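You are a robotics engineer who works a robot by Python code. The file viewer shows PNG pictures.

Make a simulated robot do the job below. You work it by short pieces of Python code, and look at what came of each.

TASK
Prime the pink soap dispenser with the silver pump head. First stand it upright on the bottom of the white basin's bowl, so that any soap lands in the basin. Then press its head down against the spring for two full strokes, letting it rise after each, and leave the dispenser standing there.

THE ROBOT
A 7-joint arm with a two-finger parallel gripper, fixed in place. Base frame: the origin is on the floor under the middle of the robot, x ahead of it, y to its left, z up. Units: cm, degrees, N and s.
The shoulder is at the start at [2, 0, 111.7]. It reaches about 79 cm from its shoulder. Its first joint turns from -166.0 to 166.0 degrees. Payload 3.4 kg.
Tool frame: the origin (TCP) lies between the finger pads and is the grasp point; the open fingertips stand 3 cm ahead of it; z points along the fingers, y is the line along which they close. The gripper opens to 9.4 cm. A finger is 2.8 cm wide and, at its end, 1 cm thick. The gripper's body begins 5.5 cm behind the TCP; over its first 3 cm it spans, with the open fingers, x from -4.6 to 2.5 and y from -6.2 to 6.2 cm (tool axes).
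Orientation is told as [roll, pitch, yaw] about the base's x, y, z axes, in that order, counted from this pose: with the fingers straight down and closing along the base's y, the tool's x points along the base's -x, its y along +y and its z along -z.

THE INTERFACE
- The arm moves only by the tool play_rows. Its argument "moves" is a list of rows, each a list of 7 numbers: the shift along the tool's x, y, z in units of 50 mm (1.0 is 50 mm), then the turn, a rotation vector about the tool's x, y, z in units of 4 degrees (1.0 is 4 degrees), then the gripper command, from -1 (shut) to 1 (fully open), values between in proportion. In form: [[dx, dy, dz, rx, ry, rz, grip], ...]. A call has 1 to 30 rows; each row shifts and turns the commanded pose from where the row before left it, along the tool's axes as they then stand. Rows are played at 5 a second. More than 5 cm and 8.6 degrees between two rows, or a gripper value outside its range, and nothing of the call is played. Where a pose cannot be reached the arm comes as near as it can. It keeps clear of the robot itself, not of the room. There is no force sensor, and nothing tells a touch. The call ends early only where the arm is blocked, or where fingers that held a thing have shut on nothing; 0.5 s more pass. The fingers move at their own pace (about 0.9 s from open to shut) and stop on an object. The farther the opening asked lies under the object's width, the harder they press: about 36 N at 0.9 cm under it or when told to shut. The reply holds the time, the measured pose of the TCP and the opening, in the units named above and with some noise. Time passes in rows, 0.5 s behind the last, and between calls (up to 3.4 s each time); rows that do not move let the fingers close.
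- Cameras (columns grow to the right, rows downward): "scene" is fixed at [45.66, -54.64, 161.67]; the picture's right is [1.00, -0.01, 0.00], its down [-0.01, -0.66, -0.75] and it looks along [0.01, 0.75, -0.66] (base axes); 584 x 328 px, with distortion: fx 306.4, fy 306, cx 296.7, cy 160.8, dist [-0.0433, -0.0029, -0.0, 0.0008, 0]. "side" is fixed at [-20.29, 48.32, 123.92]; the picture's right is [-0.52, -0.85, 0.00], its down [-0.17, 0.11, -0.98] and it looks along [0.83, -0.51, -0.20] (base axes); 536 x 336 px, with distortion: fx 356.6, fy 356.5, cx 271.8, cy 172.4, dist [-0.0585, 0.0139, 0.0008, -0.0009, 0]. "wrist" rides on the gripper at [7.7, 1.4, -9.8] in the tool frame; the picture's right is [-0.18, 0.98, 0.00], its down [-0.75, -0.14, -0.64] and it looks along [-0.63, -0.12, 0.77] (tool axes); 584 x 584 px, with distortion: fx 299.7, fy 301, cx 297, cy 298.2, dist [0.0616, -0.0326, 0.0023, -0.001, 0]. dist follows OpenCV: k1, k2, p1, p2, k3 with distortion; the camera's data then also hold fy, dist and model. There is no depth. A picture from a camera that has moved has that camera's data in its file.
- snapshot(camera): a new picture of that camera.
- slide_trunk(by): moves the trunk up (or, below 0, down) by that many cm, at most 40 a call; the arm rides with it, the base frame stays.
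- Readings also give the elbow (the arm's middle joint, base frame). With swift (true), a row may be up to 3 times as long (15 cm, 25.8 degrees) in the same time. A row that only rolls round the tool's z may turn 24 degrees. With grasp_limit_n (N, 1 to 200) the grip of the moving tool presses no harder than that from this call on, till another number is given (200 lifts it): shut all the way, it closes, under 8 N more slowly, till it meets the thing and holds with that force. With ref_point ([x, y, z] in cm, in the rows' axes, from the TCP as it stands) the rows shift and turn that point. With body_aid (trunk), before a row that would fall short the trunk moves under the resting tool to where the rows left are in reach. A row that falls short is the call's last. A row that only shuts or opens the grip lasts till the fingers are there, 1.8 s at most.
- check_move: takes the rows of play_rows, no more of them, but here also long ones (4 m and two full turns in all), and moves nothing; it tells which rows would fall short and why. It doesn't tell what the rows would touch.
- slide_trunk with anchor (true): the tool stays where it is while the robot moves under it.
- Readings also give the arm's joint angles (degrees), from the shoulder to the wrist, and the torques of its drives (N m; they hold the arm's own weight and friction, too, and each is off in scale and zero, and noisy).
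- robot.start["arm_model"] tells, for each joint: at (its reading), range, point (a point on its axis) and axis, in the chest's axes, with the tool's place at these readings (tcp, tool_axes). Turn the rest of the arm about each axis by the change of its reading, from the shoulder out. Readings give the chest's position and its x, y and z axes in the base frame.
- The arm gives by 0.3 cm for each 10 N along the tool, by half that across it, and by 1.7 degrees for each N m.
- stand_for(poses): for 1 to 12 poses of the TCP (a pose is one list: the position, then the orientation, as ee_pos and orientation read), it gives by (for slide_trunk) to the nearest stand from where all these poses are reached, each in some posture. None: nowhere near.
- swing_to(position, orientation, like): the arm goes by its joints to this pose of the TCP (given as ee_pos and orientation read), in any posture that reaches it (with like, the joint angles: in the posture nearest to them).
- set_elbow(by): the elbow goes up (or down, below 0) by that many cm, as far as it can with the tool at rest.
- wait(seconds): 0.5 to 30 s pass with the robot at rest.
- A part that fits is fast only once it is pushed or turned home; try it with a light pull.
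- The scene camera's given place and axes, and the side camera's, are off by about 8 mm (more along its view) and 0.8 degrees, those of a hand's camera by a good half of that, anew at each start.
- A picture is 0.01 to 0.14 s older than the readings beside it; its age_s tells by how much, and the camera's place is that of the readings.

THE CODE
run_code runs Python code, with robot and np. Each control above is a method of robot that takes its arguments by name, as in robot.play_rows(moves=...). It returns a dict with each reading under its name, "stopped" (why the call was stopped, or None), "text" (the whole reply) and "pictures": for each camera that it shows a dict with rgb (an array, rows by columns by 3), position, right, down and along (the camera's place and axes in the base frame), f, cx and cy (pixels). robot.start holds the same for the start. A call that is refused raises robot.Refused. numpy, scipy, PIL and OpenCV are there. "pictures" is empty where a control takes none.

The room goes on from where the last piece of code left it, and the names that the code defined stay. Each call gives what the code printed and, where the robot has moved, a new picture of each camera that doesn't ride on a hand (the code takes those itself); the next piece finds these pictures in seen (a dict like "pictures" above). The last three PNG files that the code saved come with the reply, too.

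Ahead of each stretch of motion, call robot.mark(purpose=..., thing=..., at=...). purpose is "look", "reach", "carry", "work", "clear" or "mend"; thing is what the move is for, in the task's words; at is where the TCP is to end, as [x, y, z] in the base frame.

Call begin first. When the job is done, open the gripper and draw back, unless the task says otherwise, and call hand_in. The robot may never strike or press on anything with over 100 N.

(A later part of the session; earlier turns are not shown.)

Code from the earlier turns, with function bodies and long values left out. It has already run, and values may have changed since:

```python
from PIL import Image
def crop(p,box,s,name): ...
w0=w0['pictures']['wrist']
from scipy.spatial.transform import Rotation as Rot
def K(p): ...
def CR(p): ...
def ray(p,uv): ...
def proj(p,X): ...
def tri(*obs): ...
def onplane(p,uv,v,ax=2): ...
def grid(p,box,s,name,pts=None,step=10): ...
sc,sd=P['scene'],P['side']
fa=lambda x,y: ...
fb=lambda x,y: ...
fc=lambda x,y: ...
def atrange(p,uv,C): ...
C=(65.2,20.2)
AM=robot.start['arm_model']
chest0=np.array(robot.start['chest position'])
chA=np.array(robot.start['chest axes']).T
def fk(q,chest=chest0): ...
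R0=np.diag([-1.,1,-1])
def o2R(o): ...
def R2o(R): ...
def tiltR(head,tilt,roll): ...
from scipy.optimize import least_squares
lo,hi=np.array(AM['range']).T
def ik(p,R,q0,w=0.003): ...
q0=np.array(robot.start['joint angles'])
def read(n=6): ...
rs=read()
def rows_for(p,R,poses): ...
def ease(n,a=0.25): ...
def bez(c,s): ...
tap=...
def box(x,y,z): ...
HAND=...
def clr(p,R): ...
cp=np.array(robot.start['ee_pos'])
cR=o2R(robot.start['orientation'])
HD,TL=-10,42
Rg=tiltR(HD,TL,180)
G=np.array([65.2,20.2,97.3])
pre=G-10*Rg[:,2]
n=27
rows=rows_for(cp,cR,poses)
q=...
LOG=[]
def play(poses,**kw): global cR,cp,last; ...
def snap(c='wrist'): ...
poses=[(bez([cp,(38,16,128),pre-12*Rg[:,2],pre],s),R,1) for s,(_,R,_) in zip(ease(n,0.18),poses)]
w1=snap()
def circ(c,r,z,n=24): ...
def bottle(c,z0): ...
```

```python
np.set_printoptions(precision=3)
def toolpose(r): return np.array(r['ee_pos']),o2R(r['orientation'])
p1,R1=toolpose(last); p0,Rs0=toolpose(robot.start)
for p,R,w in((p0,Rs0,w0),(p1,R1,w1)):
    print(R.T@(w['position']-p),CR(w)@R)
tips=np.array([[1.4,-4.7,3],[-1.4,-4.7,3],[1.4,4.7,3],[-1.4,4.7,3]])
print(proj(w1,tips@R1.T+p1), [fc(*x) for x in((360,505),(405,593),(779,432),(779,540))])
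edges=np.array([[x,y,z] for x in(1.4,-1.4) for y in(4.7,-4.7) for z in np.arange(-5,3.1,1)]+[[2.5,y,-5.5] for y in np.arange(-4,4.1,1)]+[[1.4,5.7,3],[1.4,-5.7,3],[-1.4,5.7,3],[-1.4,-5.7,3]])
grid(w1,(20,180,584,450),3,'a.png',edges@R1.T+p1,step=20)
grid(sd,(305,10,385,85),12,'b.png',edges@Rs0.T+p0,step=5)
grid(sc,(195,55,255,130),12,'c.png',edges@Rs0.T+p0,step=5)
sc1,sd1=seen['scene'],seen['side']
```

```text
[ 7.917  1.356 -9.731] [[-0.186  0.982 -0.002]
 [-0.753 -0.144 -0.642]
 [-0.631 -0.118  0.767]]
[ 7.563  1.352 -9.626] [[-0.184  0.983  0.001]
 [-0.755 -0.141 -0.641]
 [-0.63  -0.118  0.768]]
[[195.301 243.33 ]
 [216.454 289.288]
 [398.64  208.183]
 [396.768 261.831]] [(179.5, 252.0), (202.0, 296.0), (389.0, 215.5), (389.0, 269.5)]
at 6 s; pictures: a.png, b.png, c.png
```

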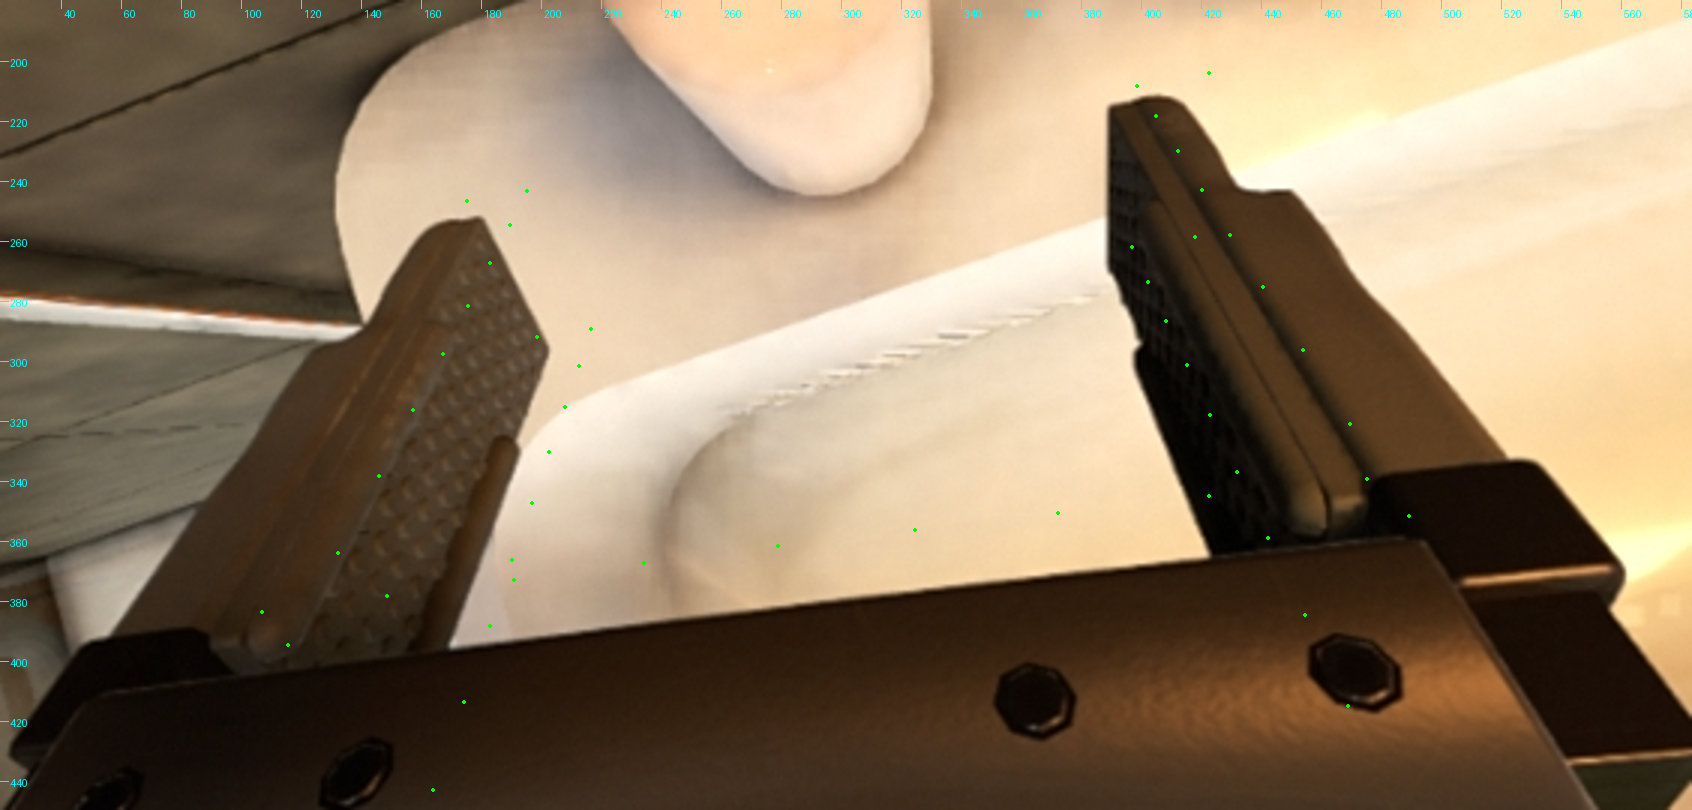

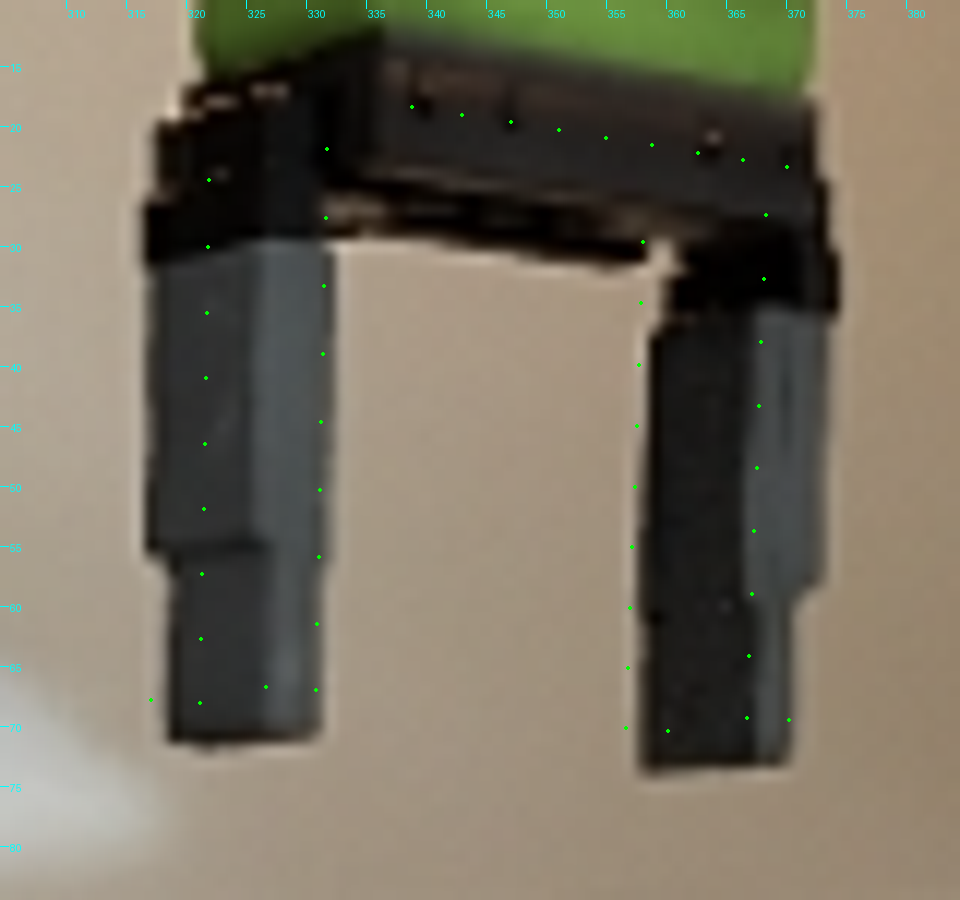

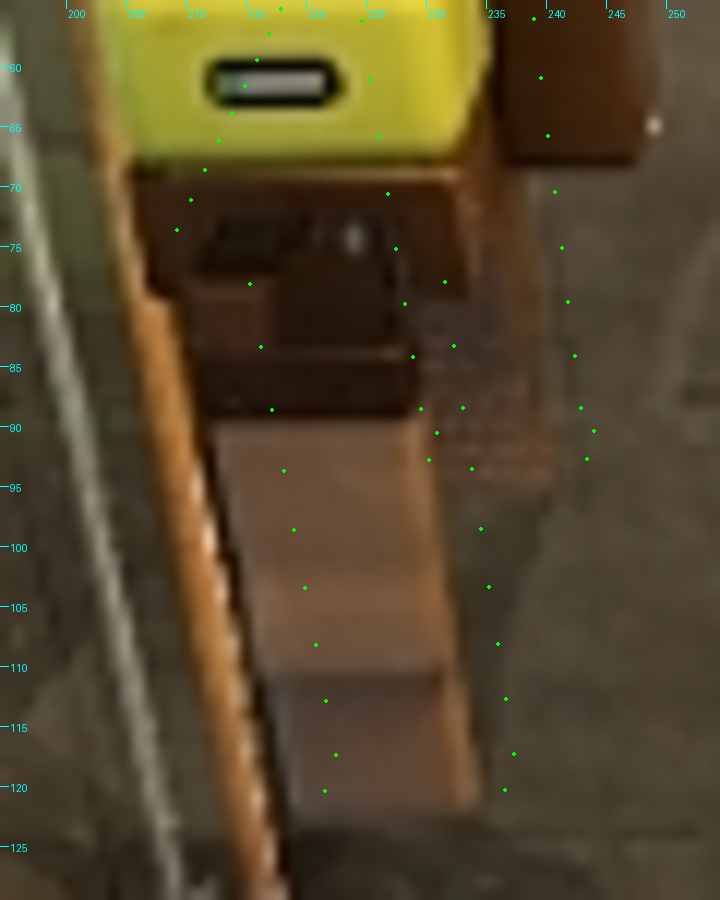

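```python
WP=np.array([7.7,1.4,-9.8]); WR=np.array([[-0.185,0.983,0],[-0.754,-0.142,-0.641],[-0.630,-0.118,0.767]]);u_,_,v_=np.linalg.svd(WR);WR=u_@v_
def orth(M): u,_,v=np.linalg.svd(M);return u@v
def tool_from_cam(w):
    R=orth(CR(w).T@WR); return w['position']-R@WP,R
print(tool_from_cam(w0)[0],p0,tool_from_cam(w1)[0],p1,cp)
def mk(p,pos,Rm):
    q=dict(p);q['position']=pos;q['right'],q['down'],q['along']=Rm;return q
views={'w0':w0,'w1':w1}
TP={k:tool_from_cam(v) for k,v in views.items()}
PAR={'sc':(np.zeros(6),[.6,.6,.8,.6,.6,.6]),'sd':(np.zeros(6),[.6,.6,.8,.6,.6,.6]),'w':(np.zeros(6),[.4,.4,.5,.4,.4,.4]),
     'B':(np.array([65.8,20.8]),5),'zl':(np.array([90.3]),3),'dim':(np.array([3.22,12.6,16.2]),2),'tap':(np.array([66.5,6,100.]),5),'drain':(np.array([47,5.5,80.5]),5),'spout':(np.array([53,6.4,111]),5),'rim':(np.array([36.5,60,-22,33.5,72]),5)}
for k in views: PAR[k]=(np.zeros(6),[.1,.1,.1,.15,.15,.15])
def unpack(x):
    d={};i=0
    for k,(v,s) in PAR.items(): d[k]=x[i:i+len(v)];i+=len(v)
    return d
rv=lambda v:Rot.from_rotvec(v,degrees=True).as_matrix()
def wcam(w,d,tp=None):
    p,R=tp if tp is not None else tool_from_cam(w)
    return mk(w,p+R@(WP+WR.T@d['w'][:3]),rv(d['w'][3:])@WR@R.T)
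def cams(d):
    c={k:mk(p,p['position']+CR(p).T@d[k][:3],rv(d[k][3:])@CR(p)) for k,p in(('sc',sc),('sd',sd))};T={}
    for k,w in views.items():
        T[k]=(TP[k][0]+d[k][:3],rv(d[k][3:])@TP[k][1]); c[k]=wcam(w,d,T[k])
    return c,T
def linedist(c,uv,P0,a):
    o,r=ray(c,uv);n=np.cross(r,a);n/=np.linalg.norm(n);return (np.array(P0)-o)@n
ex,ey,ez=np.eye(3)
EXTRA=[]
def res(x):
    d=unpack(x);c,T=cams(d);r=[]
    for k,(v,s) in PAR.items(): r+=list((d[k]-v)/np.array(s))
    def pt(k,X,uv,s): r.extend((proj(c[k],X)[0]-uv)/s)
    t0=lambda v:T['w0'][0]+T['w0'][1]@np.array(v)
    for X,uv in zip(tips,((180,251.5),(202.3,296),(389,214.7),(389,269.5))): pt('w0',t0(X),uv,1.5)
    pt('sd',t0((1.4,4.7,3)),(331.2,70.3),.7);pt('sd',t0((-1.4,-4.7,3)),(357.7,73.7),.7)
    pt('sc',t0((1.4,-5.7,3)),(218.5,122.3),.8);pt('sc',t0((-1.4,-5.7,3)),(234.3,122.2),.8);pt('sc',t0((-1.4,4.7,3)),(240.6,95),.8)
    zl=d['zl'][0];B=d['B'];rad,hn,hh=d['dim']
    X=[*B,zl+hh];pt('w1',X,fc(462,118),1.5);pt('sc',X,(357.7,135.0),1);pt('sd',X,(188.7,169.5),.7)
    X=[*B,zl+hn];pt('w1',X,fc(518,252),2);pt('sc',X,(356.8,143),1);pt('sd',X,(189,183.3),.7)
    for k,uv,s in(('w1',fc(658,320),.05),('w1',fc(661,405),.05),('w1',fc(470,397),.05),('w1',fc(525,457),.05),('sd',(176.9,197),.15),('sd',(202.7,197),.15),('sd',(178.3,226),.15),('sd',(203.6,226),.15),('sc',(344.3,160),.2)):
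        r.append((abs(linedist(c[k],uv,[*B,0],ez))-rad)/s)
    r.append((np.linalg.norm(onplane(c['w1'],fc(590,490),zl+.3)[:2]-B)-rad)/.1)
    X=[*d['tap'][:2],zl];pt('w1',X,fc(895,306),2);pt('w0',X,fc(721,570),1.5);pt('sd',X,fb(514,488),1)
    X=d['tap'];pt('w1',X,fc(1060,82),4);pt('sd',X,fb(514,344),1);pt('sc',X,fa(620,395),1.2);pt('w0',X,fc(738,642),2.5)
    pt('sc',d['drain'],fa(292,631),.4);pt('w0',d['drain'],fc(693,356),.5)
    pt('sc',d['spout'],fa(412,255),1);pt('sd',d['spout'],fb(602,214),.7)
    xf,xb,yr,yl,xw=d['rim']
    for k,uv,v,ax in(('sc',fa(290,243),yl,1),('sc',fa(300,967),yr,1),('sc',fa(133,300),xf,0),('sc',fa(91,870),xf,0),('sc',fa(461,310),xb,0),('sc',fa(552,860),xb,0),('sc',fa(720,620),xw,0),
        ('sd',fb(480,527),xb,0),('sd',fb(600,685),xf,0),('sd',fb(175,690),yl,1),('sd',fb(1000,492),yr,1),('sd',fb(620,435),xw,0),
        ('w0',fc(650,531),xb,0),('w0',fc(700,259),xf,0),('w0',fc(1058,330),yl,1),('w0',fc(405,455),yr,1),('w0',fc(600,631),xw,0),
        ('w1',fc(600,566),xb,0),('w1',fc(1100,398),xb,0),('w1',fc(800,194),xw,0)):
        r.append(linedist(c[k],uv,[v,0,zl] if ax==0 else [0,v,zl],ey if ax==0 else ex)/.3)
    for f in EXTRA: f(d,c,T,r,pt)
    return np.array(r)
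def solve():
    global D,CM,TT
    s=least_squares(res,np.concatenate([v for v,_ in PAR.values()]),loss='soft_l1');D=unpack(s.x);CM,TT=cams(D)
    sg=unpack(np.sqrt(np.diag(np.linalg.inv(s.jac.T@s.jac))))
    for k in D: print(k,D[k],sg[k].round(2))
    print(s.fun[len(s.x):].round(1))
solve()
grid(CM['w1'],(150,0,400,270),4,'a.png',bottle(D['B'],D['zl'][0]),step=20)
```

```text
[ 33.374  -1.461 132.63 ] [ 33.58  -1.42 132.69] [ 58.318  21.454 104.789] [ 58.29  21.41 105.01] [ 58.61   21.362 104.731]
sc [-0.221  0.216 -1.519 -0.316 -0.88  -0.029] [0.4  0.41 0.67 0.33 0.27 0.29]
sd [ 0.223 -0.21  -0.822 -0.063  0.325  0.149] [0.51 0.44 0.54 0.3  0.33 0.28]
w [ 0.476 -0.385  0.647 -0.116 -0.183 -0.083] [0.07 0.07 0.11 0.23 0.22 0.28]
B [66.838 20.356] [0.23 0.12]
zl [90.018] [0.37]
dim [ 3.223 12.655 16.413] [0.07 0.24 0.23]
tap [ 66.824   6.655 100.698] [0.23 0.19 0.3 ]
drain [47.952  6.61  78.759] [0.21 0.25 0.61]
spout [ 53.914   6.486 111.324] [0.29 0.24 0.25]
rim [ 37.033  60.516 -21.72   34.507  72.924] [0.22 0.21 0.38 0.37 0.36]
w0 [ 0.046  0.05  -0.03   0.039  0.021 -0.005] [0.11 0.11 0.1  0.15 0.14 0.15]
w1 [-0.029 -0.035  0.019  0.011  0.017 -0.016] [0.1  0.1  0.1  0.14 0.15 0.15]
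[-0.  -0.5  0.8  0.8 -0.2  0.  -0.6 -0.3  0.6  0.  -0.2 -0.7  0.6  0.  -0.8  0.1 -0.4  0.3  0.5 -0.1  1.  -0.8 -0.3  0.   0.  -0.8  0.2  0.8  0.2  0.6  0.2
 -0.1 -0.3 -0.2  0.3  0.7  0.7  0.2 -0.1 -0.5  0.8 -0.2 -0.  -0.2 -0.3 -0.5 -0.   0.4 -1.  -0.8  0.5 -0.1  0.3 -0.7 -0.3  0.2  0.1  0.2 -0.1  0.1 -0.  -0.1
 -1.  -0.2  0.4 -0.2  0.1 -0.3  0.5 -0.2 -0.5  1.1 -0.9 -0.6 -0.   0.  -0.3  0.5 -0.9  0.1  0.2  0.3]
at 6 s; pictures: a.png
```

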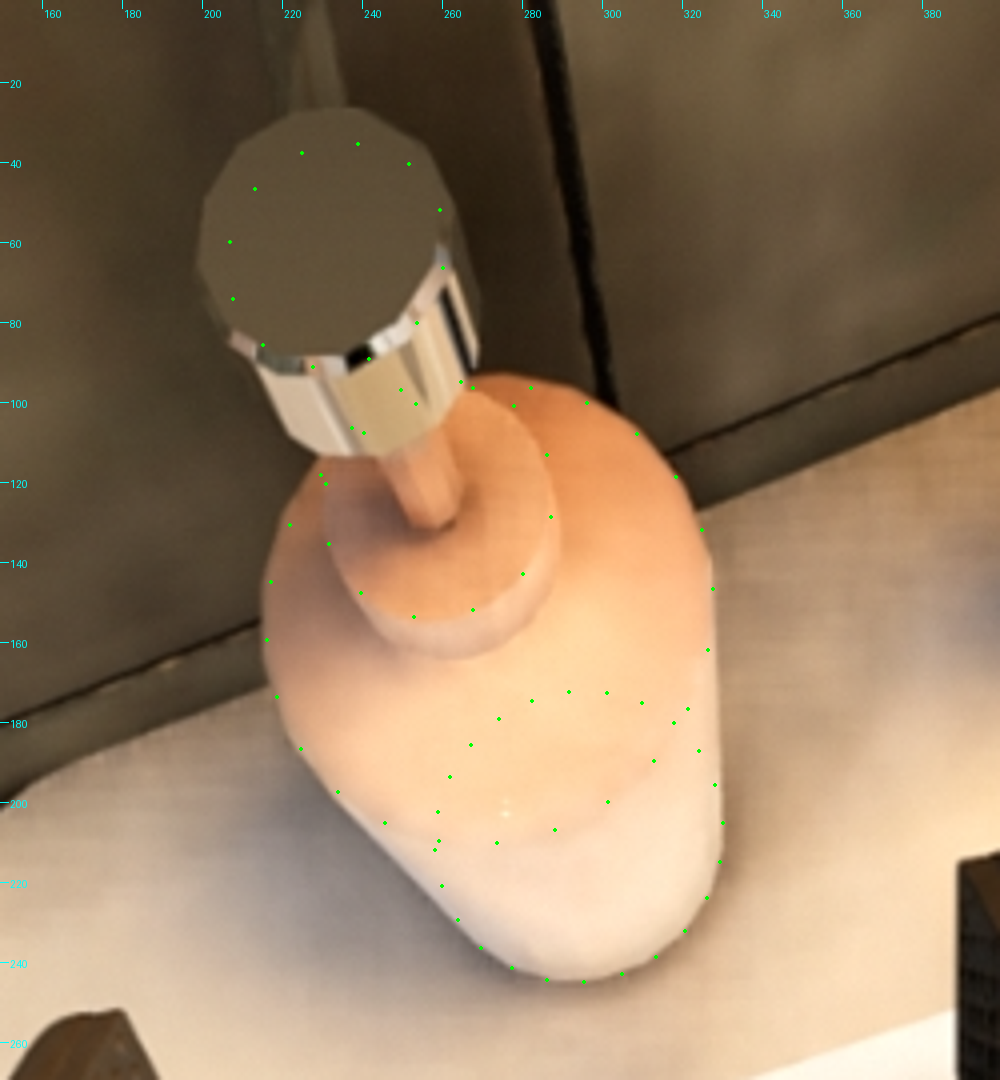

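```python
np.set_printoptions(precision=2)
G=np.array([66.7,20.37,97.8]); tg=G-1.2*Rg[:,2]
poses=[(cp+(tg-cp)*s,Rg,1) for s in ease(9,0.35)]
print(robot.check_move(moves=rows_for(cp,cR,poses))['text'])
robot.mark(purpose='reach',thing='pink soap dispenser',at=[float(x) for x in tg])
play(poses)
w2=snap(); print(tool_from_cam(w2)[0])
grid(wcam(w2,D),(0,0,584,584),2,'a.png',bottle(D['B'],D['zl'][0]),step=50)
grid(snap('side'),(140,130,260,250),8,'b.png')
grid(snap('scene'),(300,90,400,190),9,'c.png')
```

```text
every row is in reach
t: 8.5
ee_pos: [65.63, 20.55, 98.81]
orientation: [-0.4, 41.9, 169.9]
opening: 9.4
joint angles: [-39.6, 78.3, -79.2, 39.8, -48.3, 18.8, -92.3]
joint torques: [-0.52, -19.36, -5.08, -1.29, 1.34, -0.08, 0.07]
elbow: [28.47, 17.52, 117.34]
joints allow a turn about the tool's z of: [360.0, -100.0]
trunk travel left (down, up): [-23.7, 14.9]
chest position: [0.17, 0.26, 111.71]
chest axes: [[1.0, 0.0, -0.0022], [0.0, 1.0, -0.0016], [0.0022, 0.0016, 1.0]]
cmd [65.91 20.51 98.69] [ -0.  42. 170.] err [-0.28  0.04  0.12] [0.31 0.05 0.17]
[65.57 20.37 98.86]
at 8 s; pictures: scene, side, a.png, b.png, c.png
```

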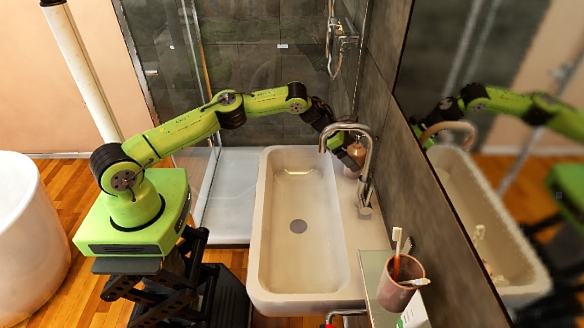

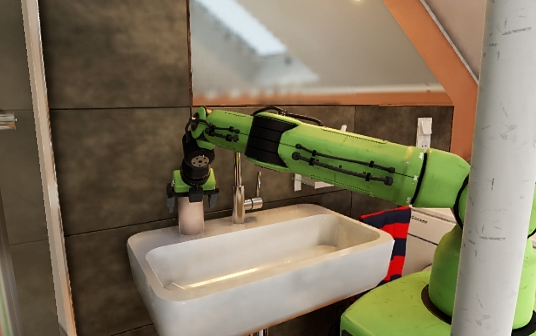

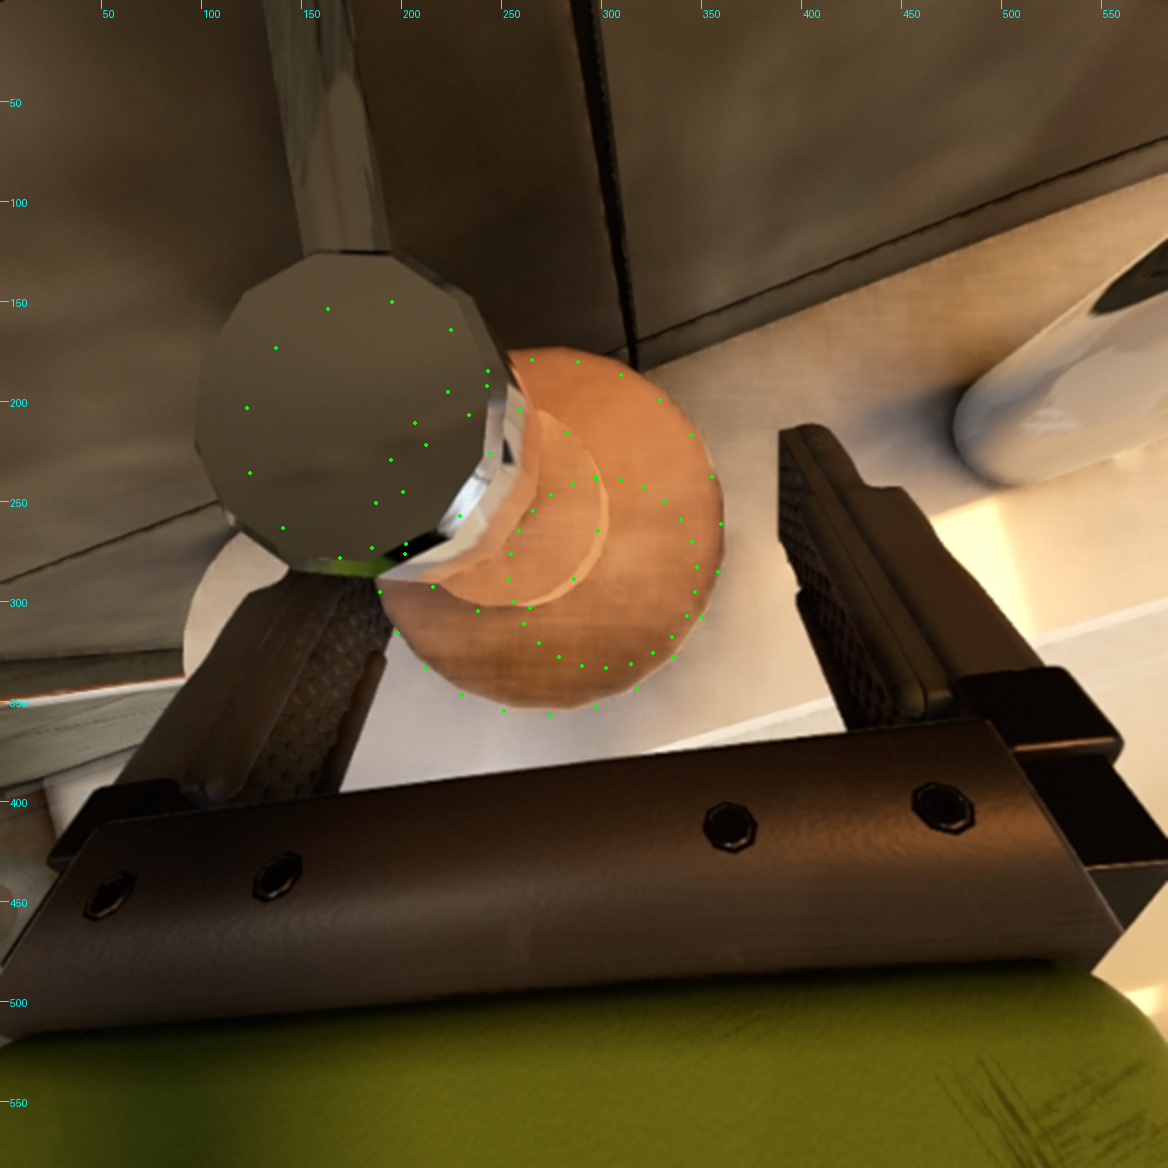

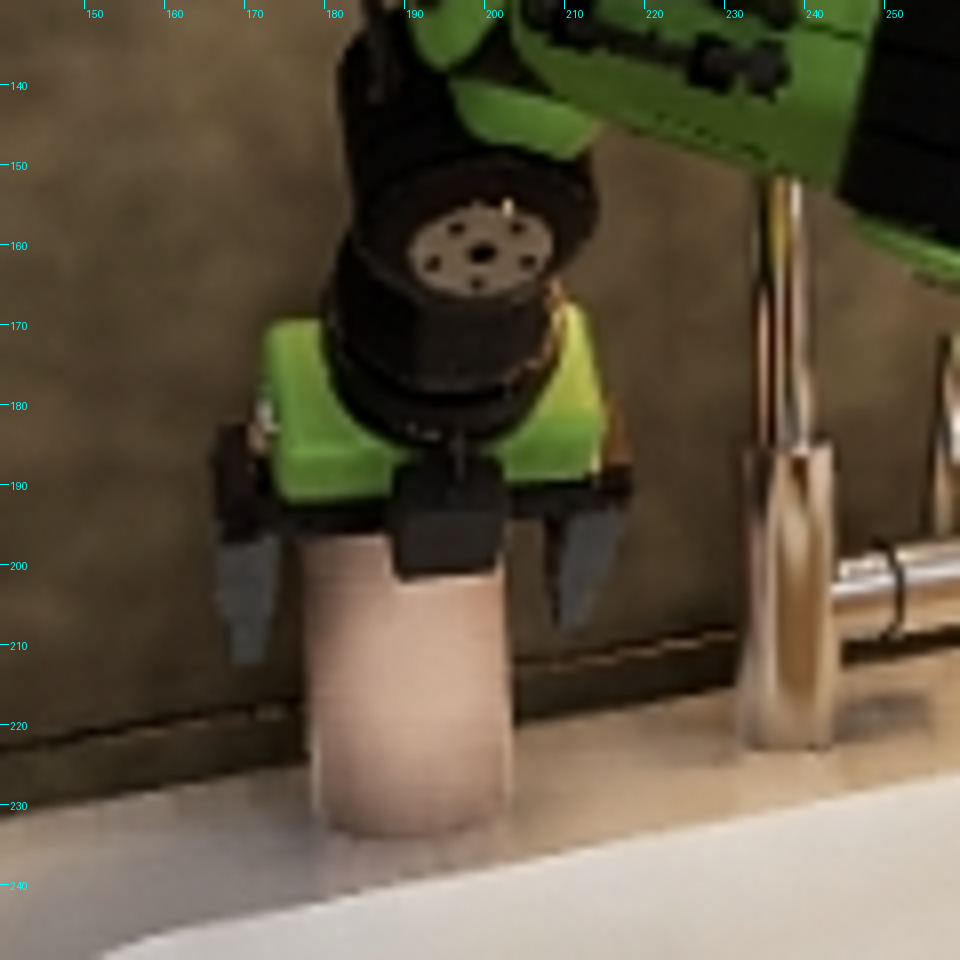

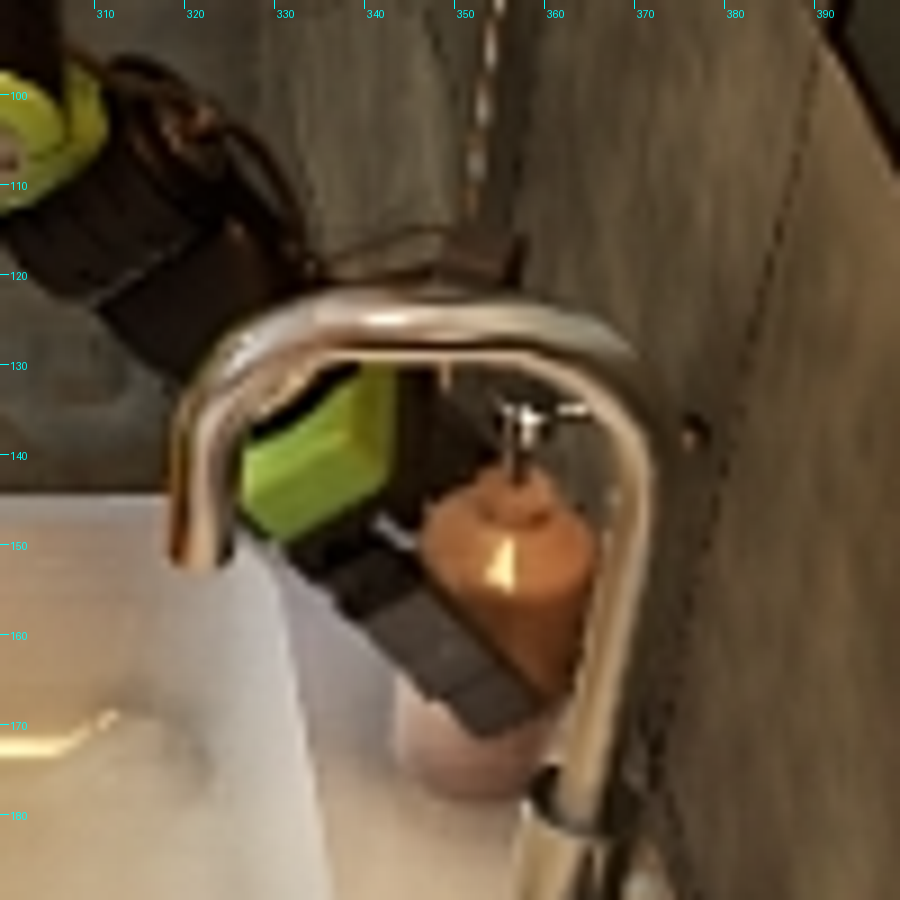

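```python
pick=cp.copy(); Rp=tiltR(-20,TL,180)
Bc=np.array([66.95+0.3,20.3,90.0-0.1])      # bottle base in commanded terms
Bt=Rg.T@(Bc-pick); print('base in tool',Bt)
Bend=np.array([49.4,19.5,81.9])
poses=[]
for s in ease(22,0.25):
    b=bez([Bc,Bc+[0,0,5],[52,19.8,98],[Bend[0],Bend[1],92],Bend],s); R=tiltR(-10-10*s,TL,180)
    poses.append((b-R@Bt,R,-1)); 
print(np.array([np.r_[p+R@Bt,clr(p,R)] for p,R,g in poses]))
ck=robot.check_move(moves=rows_for(cp,cR,poses))['text'];print(ck)
assert 'every row' in ck
r=play([(cp,cR,-1)])
w3=snap()
assert 5.9<r['opening']<6.9
robot.mark(purpose='carry',thing='pink soap dispenser',at=[float(x) for x in poses[-1][0]-[0,0,2.5]])
play(poses)
w4=snap(); print(tool_from_cam(w3)[0],tool_from_cam(w4)[0])
sc4,sd4=snap('scene'),snap('side')
Image.fromarray(np.hstack([w3['rgb'],w4['rgb']])).resize((1752,876),Image.BICUBIC).save('a.png')
grid(sd4,(110,170,280,320),6,'b.png')
grid(sc4,(250,120,360,245),8,'c.png')
```

```text
base in tool [-4.87 -0.03  7.44]
[[67.25 20.3  90.01  6.8 ]
 [67.21 20.3  90.33  6.77]
 [67.04 20.29 90.86  6.74]
 [66.61 20.28 91.56  6.67]
 [65.79 20.25 92.37  6.62]
 [64.5  20.2  93.2   6.74]
 [62.92 20.15 93.86  7.18]
 [61.19 20.08 94.31  7.76]
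 [59.41 20.01 94.53  7.44]
 [57.64 19.94 94.5   7.32]
 [55.95 19.86 94.21  7.54]
 [54.41 19.79 93.66  8.12]
 [53.04 19.72 92.84  8.97]
 [51.89 19.66 91.74  9.17]
 [50.95 19.61 90.39  9.31]
 [50.26 19.57 88.77  9.48]
 [49.79 19.53 86.95  9.72]
 [49.55 19.51 85.26 10.16]
 [49.44 19.5  83.84 10.68]
 [49.41 19.5  82.78 11.16]
 [49.4  19.5  82.12 11.48]
 [49.4  19.5  81.9  11.59]]
every row is in reach
t: 9.7
ee_pos: [65.7, 20.47, 98.97]
orientation: [-0.1, 41.9, 170.1]
opening: 6.86
joint angles: [-39.2, 78.2, -78.8, 38.9, -48.3, 19.5, -92.2]
joint torques: [0.3, -18.29, -4.27, -0.42, 0.68, 0.55, 0.06]
elbow: [28.85, 17.38, 117.95]
joints allow a turn about the tool's z of: [360.0, -100.0]
trunk travel left (down, up): [-23.7, 14.9]
chest position: [0.17, 0.29, 111.72]
chest axes: [[1.0, 0.0001, -0.0021], [-0.0001, 1.0, -0.0018], [0.0021, 0.0018, 1.0]]
cmd [65.91 20.51 98.69] [ -0.  42. 170.] err [-0.21 -0.04  0.28] [0.09 0.09 0.17]
t: 14.4
ee_pos: [47.96, 19.99, 90.66]
orientation: [-0.2, 42.2, 159.7]
opening: 6.86
joint angles: [-77.9, 91.4, -91.5, 101.4, -49.6, -3.3, -91.6]
joint torques: [0.23, -15.56, -9.6, 0.19, 2.14, 0.11, 0.11]
elbow: [11.96, 30.53, 111.15]
joints allow a turn about the tool's z of: [280.0, -90.0]
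trunk travel left (down, up): [-23.7, 14.9]
chest position: [0.19, 0.27, 111.59]
chest axes: [[1.0, 0.0, -0.0016], [0.0, 1.0, -0.0023], [0.0016, 0.0023, 1.0]]
cmd [48.12 19.94 90.69] [  0.  42. 160.] err [-0.16  0.05 -0.03] [ 0.07 -0.24 -0.17]
[65.67 20.43 98.96] [47.79 19.98 90.67]
at 14 s; pictures: scene, side, a.png, b.png, c.png
```

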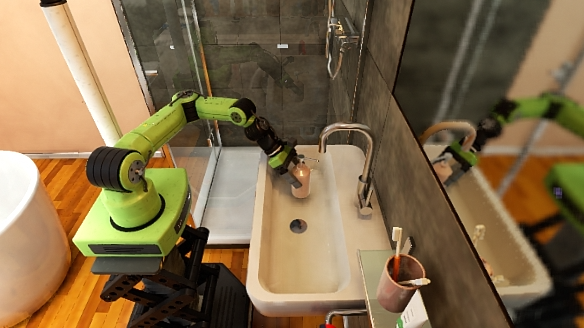

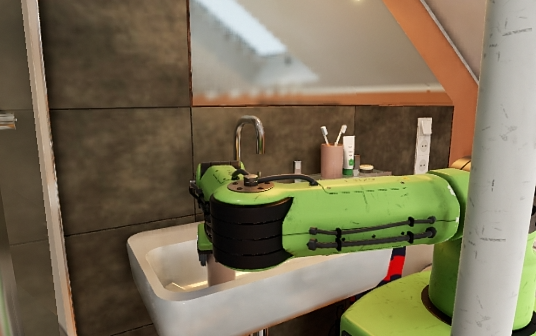

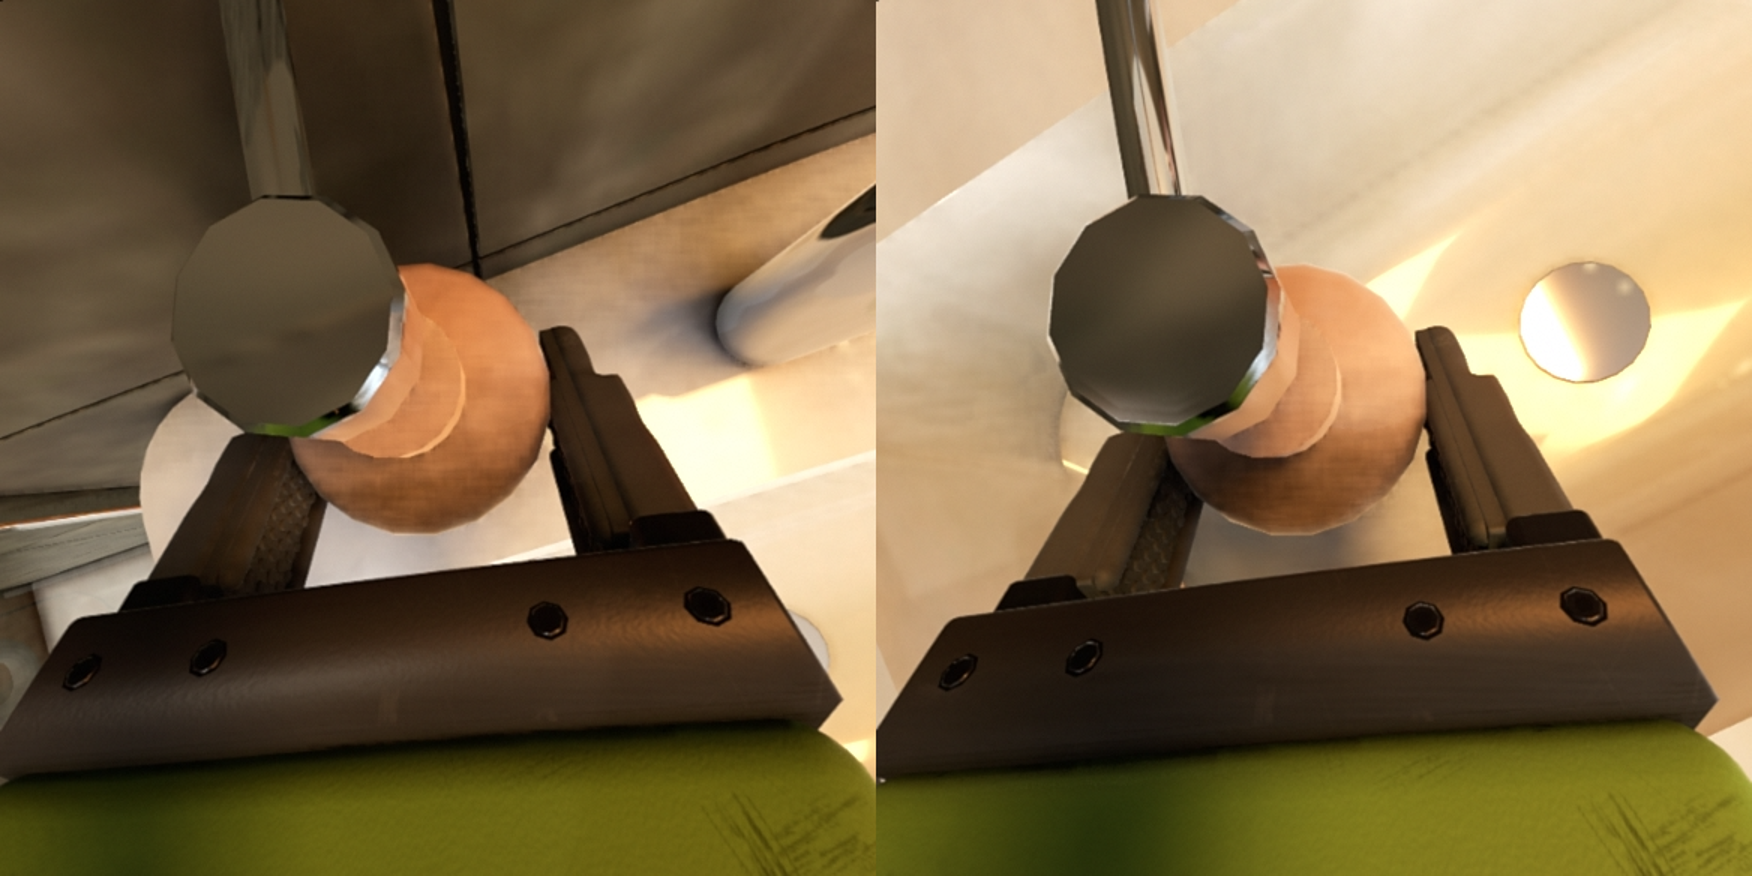

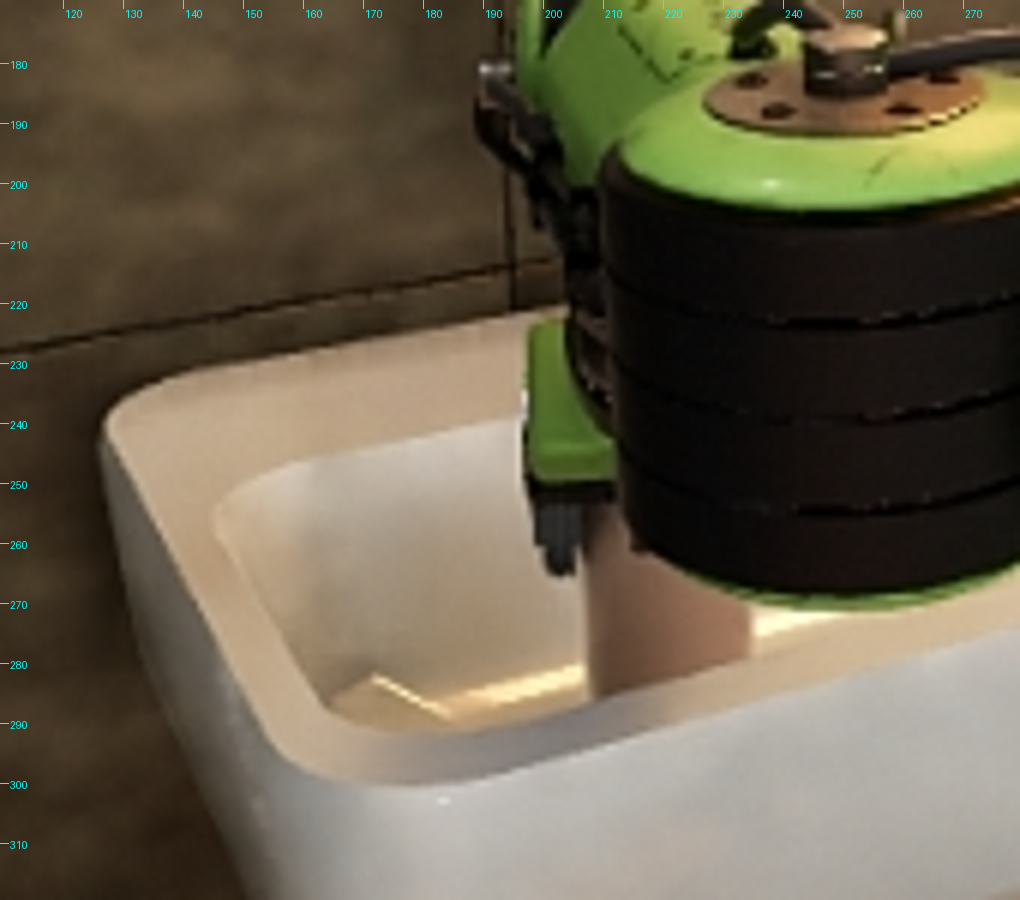

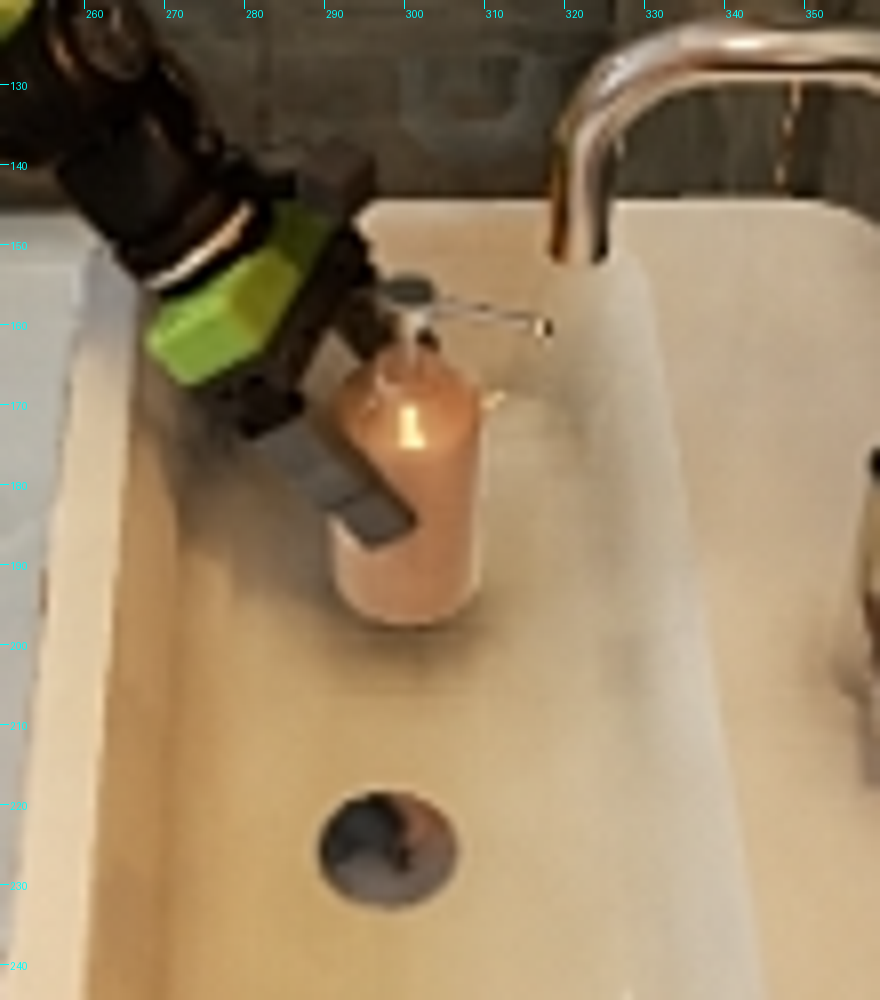

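```python
grid(w4,(420,165,530,265),9,'a.png')
grid(w0,(322,153,372,203),16,'b.png',step=5)
grid(w3,(500,390,584,474),10,'c.png')
```

```text
at 14 s; pictures: a.png, b.png, c.png
```

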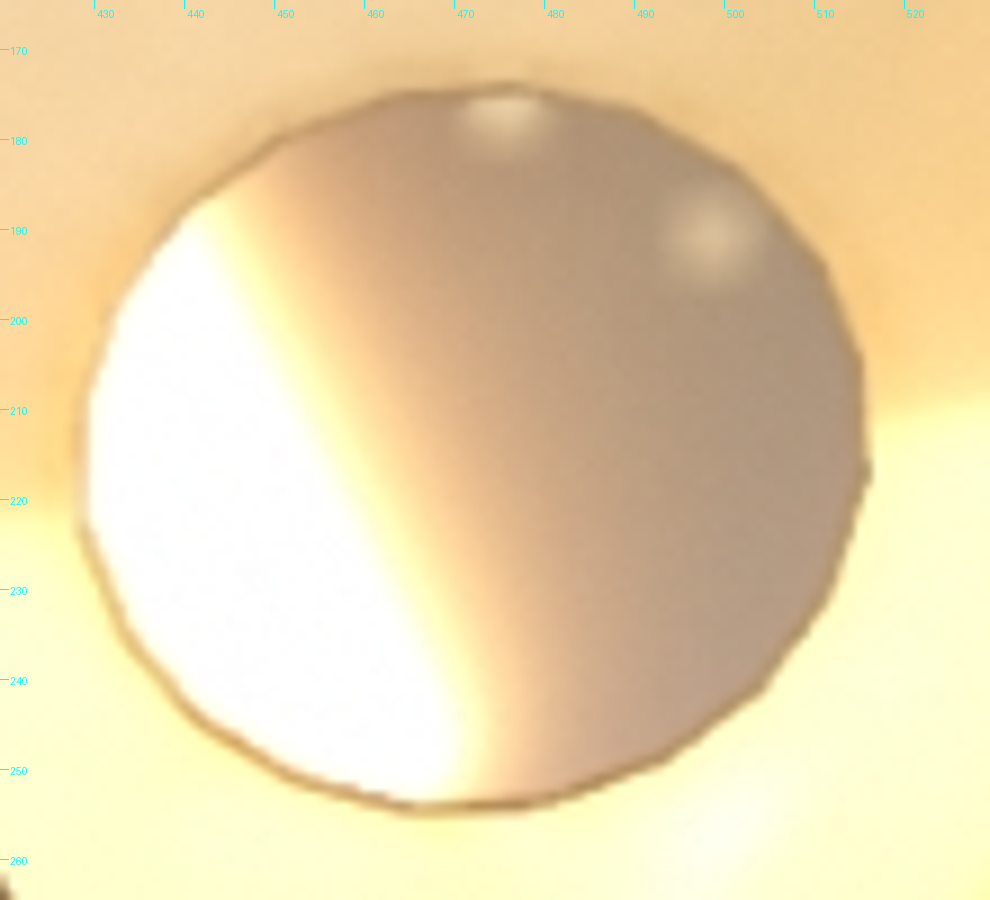

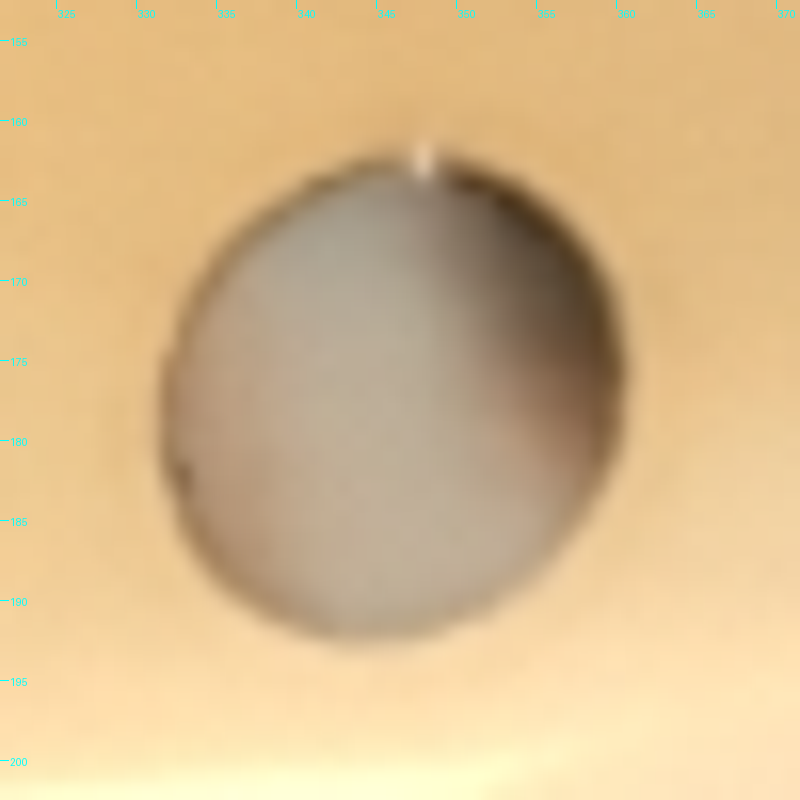

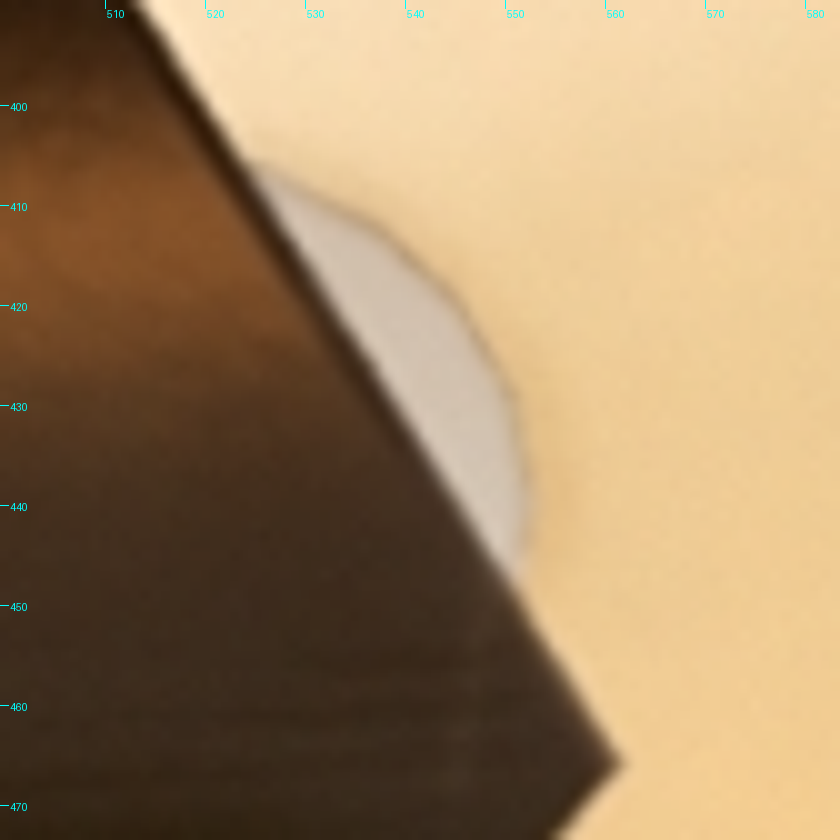

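```python
def addview(k,w,rd=None):
    views[k]=w;p,R=tool_from_cam(w)
    if rd is not None:
        p2,R2=toolpose(rd);p=(p+p2)/2;R=orth(R+R2)
    TP[k]=(p,R);PAR[k]=(np.zeros(6),[.08,.08,.08,.15,.15,.15])
addview('w0',w0,robot.start);addview('w1',w1,LOG[0][2]);addview('w2',w2,LOG[1][2]);addview('w3',w3,LOG[2][2]);addview('w4',w4,LOG[3][2])
PAR['dr']=(np.array([3.0]),1);PAR['hr']=(np.array([1.2]),1);PAR['hs']=(np.array([9.8]),1)
g=lambda x0,y0,s:(lambda x,y:(x0+x/s-.5,y0+y/s-.5))
def ex1(d,c,T,r,pt):
    zl=d['zl'][0];B=d['B'];rad,hn,hh=d['dim']
    def circle(k,f,pts,X,rr,s):
        for p in pts: r.append((np.linalg.norm(onplane(c[k],f(*p),X[2])[:2]-X[:2])-rr)/s)
    dr=d['dr'][0]
    circle('w4',g(420,165,9),[(500,86),(735,165),(866,440),(762,692),(450,810),(190,715),(80,480),(195,205)],d['drain'],dr,.05)
    circle('w0',g(322,153,16),[(400,152),(570,215),(628,380),(555,560),(370,642),(215,580),(158,420),(225,245)],d['drain'],dr,.1)
    circle('w3',g(500,390,10),[(290,180),(450,292),(528,480)],d['drain'],dr,.08)
    circle('sc',g(250,120,8),[(318,850),(458,850),(388,791),(388,910)],d['drain'],dr,.15)
    H=np.array([*B,zl+hh])
    circle('w2',fc,[(355,255),(470,310),(492,420),(450,505),(340,557),(225,505),(197,400),(245,292)],H,d['hr'][0],.04)
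    circle('w1',g(150,0,4),[(340,107),(440,180),(410,290),(310,355),(215,305),(203,210)],H,d['hr'][0],.04)
    circle('w2',fc,[(560,347),(680,410),(724,540),(665,665),(555,708),(430,660)],np.array([*B,zl+d['hs'][0]]),rad,.05)
    H4=T['w4'][0]+T['w4'][1]@T['w3'][1].T@(H-T['w3'][0])
    pt('sc',H4,g(250,120,8)(405,290),.5)
    pt('w3',H,g(0,0,1.5)(283,311),2)
    xf,xb,yr,yl,xw=d['rim']
    for k,uv,v in(('w4',g(0,0,1.5)(1000-876,167),xb),('w2',fc(700,738),xb),('w2',fc(1100,620),xb),('w2',fc(900,270),xw),('w3',g(0,0,1.5)(800,473),xb)):
        r.append(linedist(c[k],uv,[v,0,zl],ey)/.12)
EXTRA[:]=[ex1]
solve()
print(TT['w3'][0],TT['w4'][0])
```

```text
sc [-0.13  0.14 -1.72 -0.2  -0.88 -0.15] [0.37 0.34 0.49 0.24 0.23 0.24]
sd [ 0.1  -0.27 -0.94  0.01  0.24  0.18] [0.47 0.46 0.4  0.31 0.31 0.26]
w [ 0.53 -0.39  0.65 -0.11  0.05 -0.22] [0.06 0.06 0.11 0.16 0.15 0.23]
B [66.97 20.33] [0.09 0.08]
zl [89.77] [0.22]
dim [ 3.25 12.81 16.71] [0.04 0.2  0.17]
tap [ 66.94   6.49 100.6 ] [0.17 0.15 0.24]
drain [48.04  6.38 78.81] [0.09 0.11 0.24]
spout [ 54.04   6.42 111.26] [0.26 0.22 0.2 ]
rim [ 37.11  60.59 -21.92  34.47  73.13] [0.2  0.1  0.29 0.34 0.18]
w0 [ 0.02  0.01 -0.03  0.02  0.02 -0.01] [0.08 0.08 0.09 0.13 0.14 0.14]
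w1 [ 0.   -0.05  0.01 -0.02 -0.02 -0.01] [0.06 0.07 0.07 0.13 0.14 0.15]
w2 [-0.01 -0.04 -0.03  0.07  0.07 -0.01] [0.06 0.07 0.07 0.16 0.16 0.15]
w3 [ 0.01  0.09 -0.   -0.01 -0.02  0.  ] [0.06 0.07 0.07 0.13 0.14 0.14]
w4 [-0.02  0.01  0.06  0.   -0.02 -0.03] [0.07 0.07 0.1  0.14 0.15 0.15]
dr [2.98] [0.02]
hr [1.11] [0.02]
hs [10.03] [0.25]
[ 0.  -0.2  1.   1.  -0.3 -0.1 -0.5 -0.4  0.6  0.  -0.5 -0.7  0.6 -0.  -0.8 -0.  -0.6  0.2 -0.7 -1.   1.  -1.3 -0.3 -0.7 -0.2 -0.6  0.1  0.6  0.2  0.5  0.6
 -0.2 -0.3  0.2  0.2  0.6  0.6  0.1 -0.4 -0.5  0.8 -0.3  0.1 -0.6  0.  -0.2 -0.2  0.3 -0.7 -0.8  0.4  0.   0.4 -0.8 -0.1 -0.1  0.   0.7 -0.   0.1 -0.  -0.
 -0.8  0.2  0.4  0.1 -0.1 -0.4  0.6 -0.6 -0.9  1.2 -1.2 -0.8 -0.4 -0.1 -0.4  0.2 -1.   0.1  0.4  0.3 -0.   0.4 -0.6  0.1 -0.5  0.3 -0.1 -0.3  0.3  0.1 -0.1
  0.5  0.1  0.2 -0.1  0.2 -0.3  0.   0.2 -0.7  0.   0.5  0.5 -1.6  0.3  0.2 -0.2  0.1  1.   0.3  0.1 -0.5  0.5 -2.4 -0.4  0.4  0.2  1.8 -0.3 -0.1  0.5 -0.5
 -1.1  0.8  0.3 -0.3  0.2  1.4  0.3 -0.2 -0.  -0.5]
[65.7  20.54 98.96] [47.85 20.   90.72]
at 14 s; pictures: none, as the robot has not moved
```

```python
def line(t,n,g,R=None,a=0.35): 
    R=cR if R is None else R
    return [(cp+(np.array(t)-cp)*s,R,g) for s in ease(n,a)]
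robot.mark(purpose='carry',thing='pink soap dispenser',at=[float(x) for x in cp-[0,0,2.8]])
r=play(line(cp-[0,0,2.6],6,-1))
w5=snap();sc5=snap('scene')
Image.fromarray(np.hstack([w4['rgb'],w5['rgb']])).resize((1752,876),Image.BICUBIC).save('a.png')
grid(sc5,(250,120,360,245),8,'c.png')
```

```text
t: 16.0
ee_pos: [47.93, 19.95, 88.21]
orientation: [-0.2, 42.0, 159.7]
opening: 6.86
joint angles: [-77.9, 94.8, -90.4, 100.5, -49.0, -5.3, -88.5]
joint torques: [0.05, -15.4, -9.46, 0.88, 2.08, 0.16, 0.11]
elbow: [12.04, 30.68, 109.1]
joints allow a turn about the tool's z of: [280.0, -90.0]
trunk travel left (down, up): [-23.7, 14.9]
chest position: [0.21, 0.32, 111.44]
chest axes: [[1.0, 0.0, -0.0016], [0.0, 1.0, -0.0023], [0.0016, 0.0023, 1.0]]
cmd [48.12 19.94 88.09] [  0.  42. 160.] err [-0.19  0.01  0.12] [ 0.14 -0.05 -0.17]
at 16 s; pictures: scene, side, a.png, c.png
```

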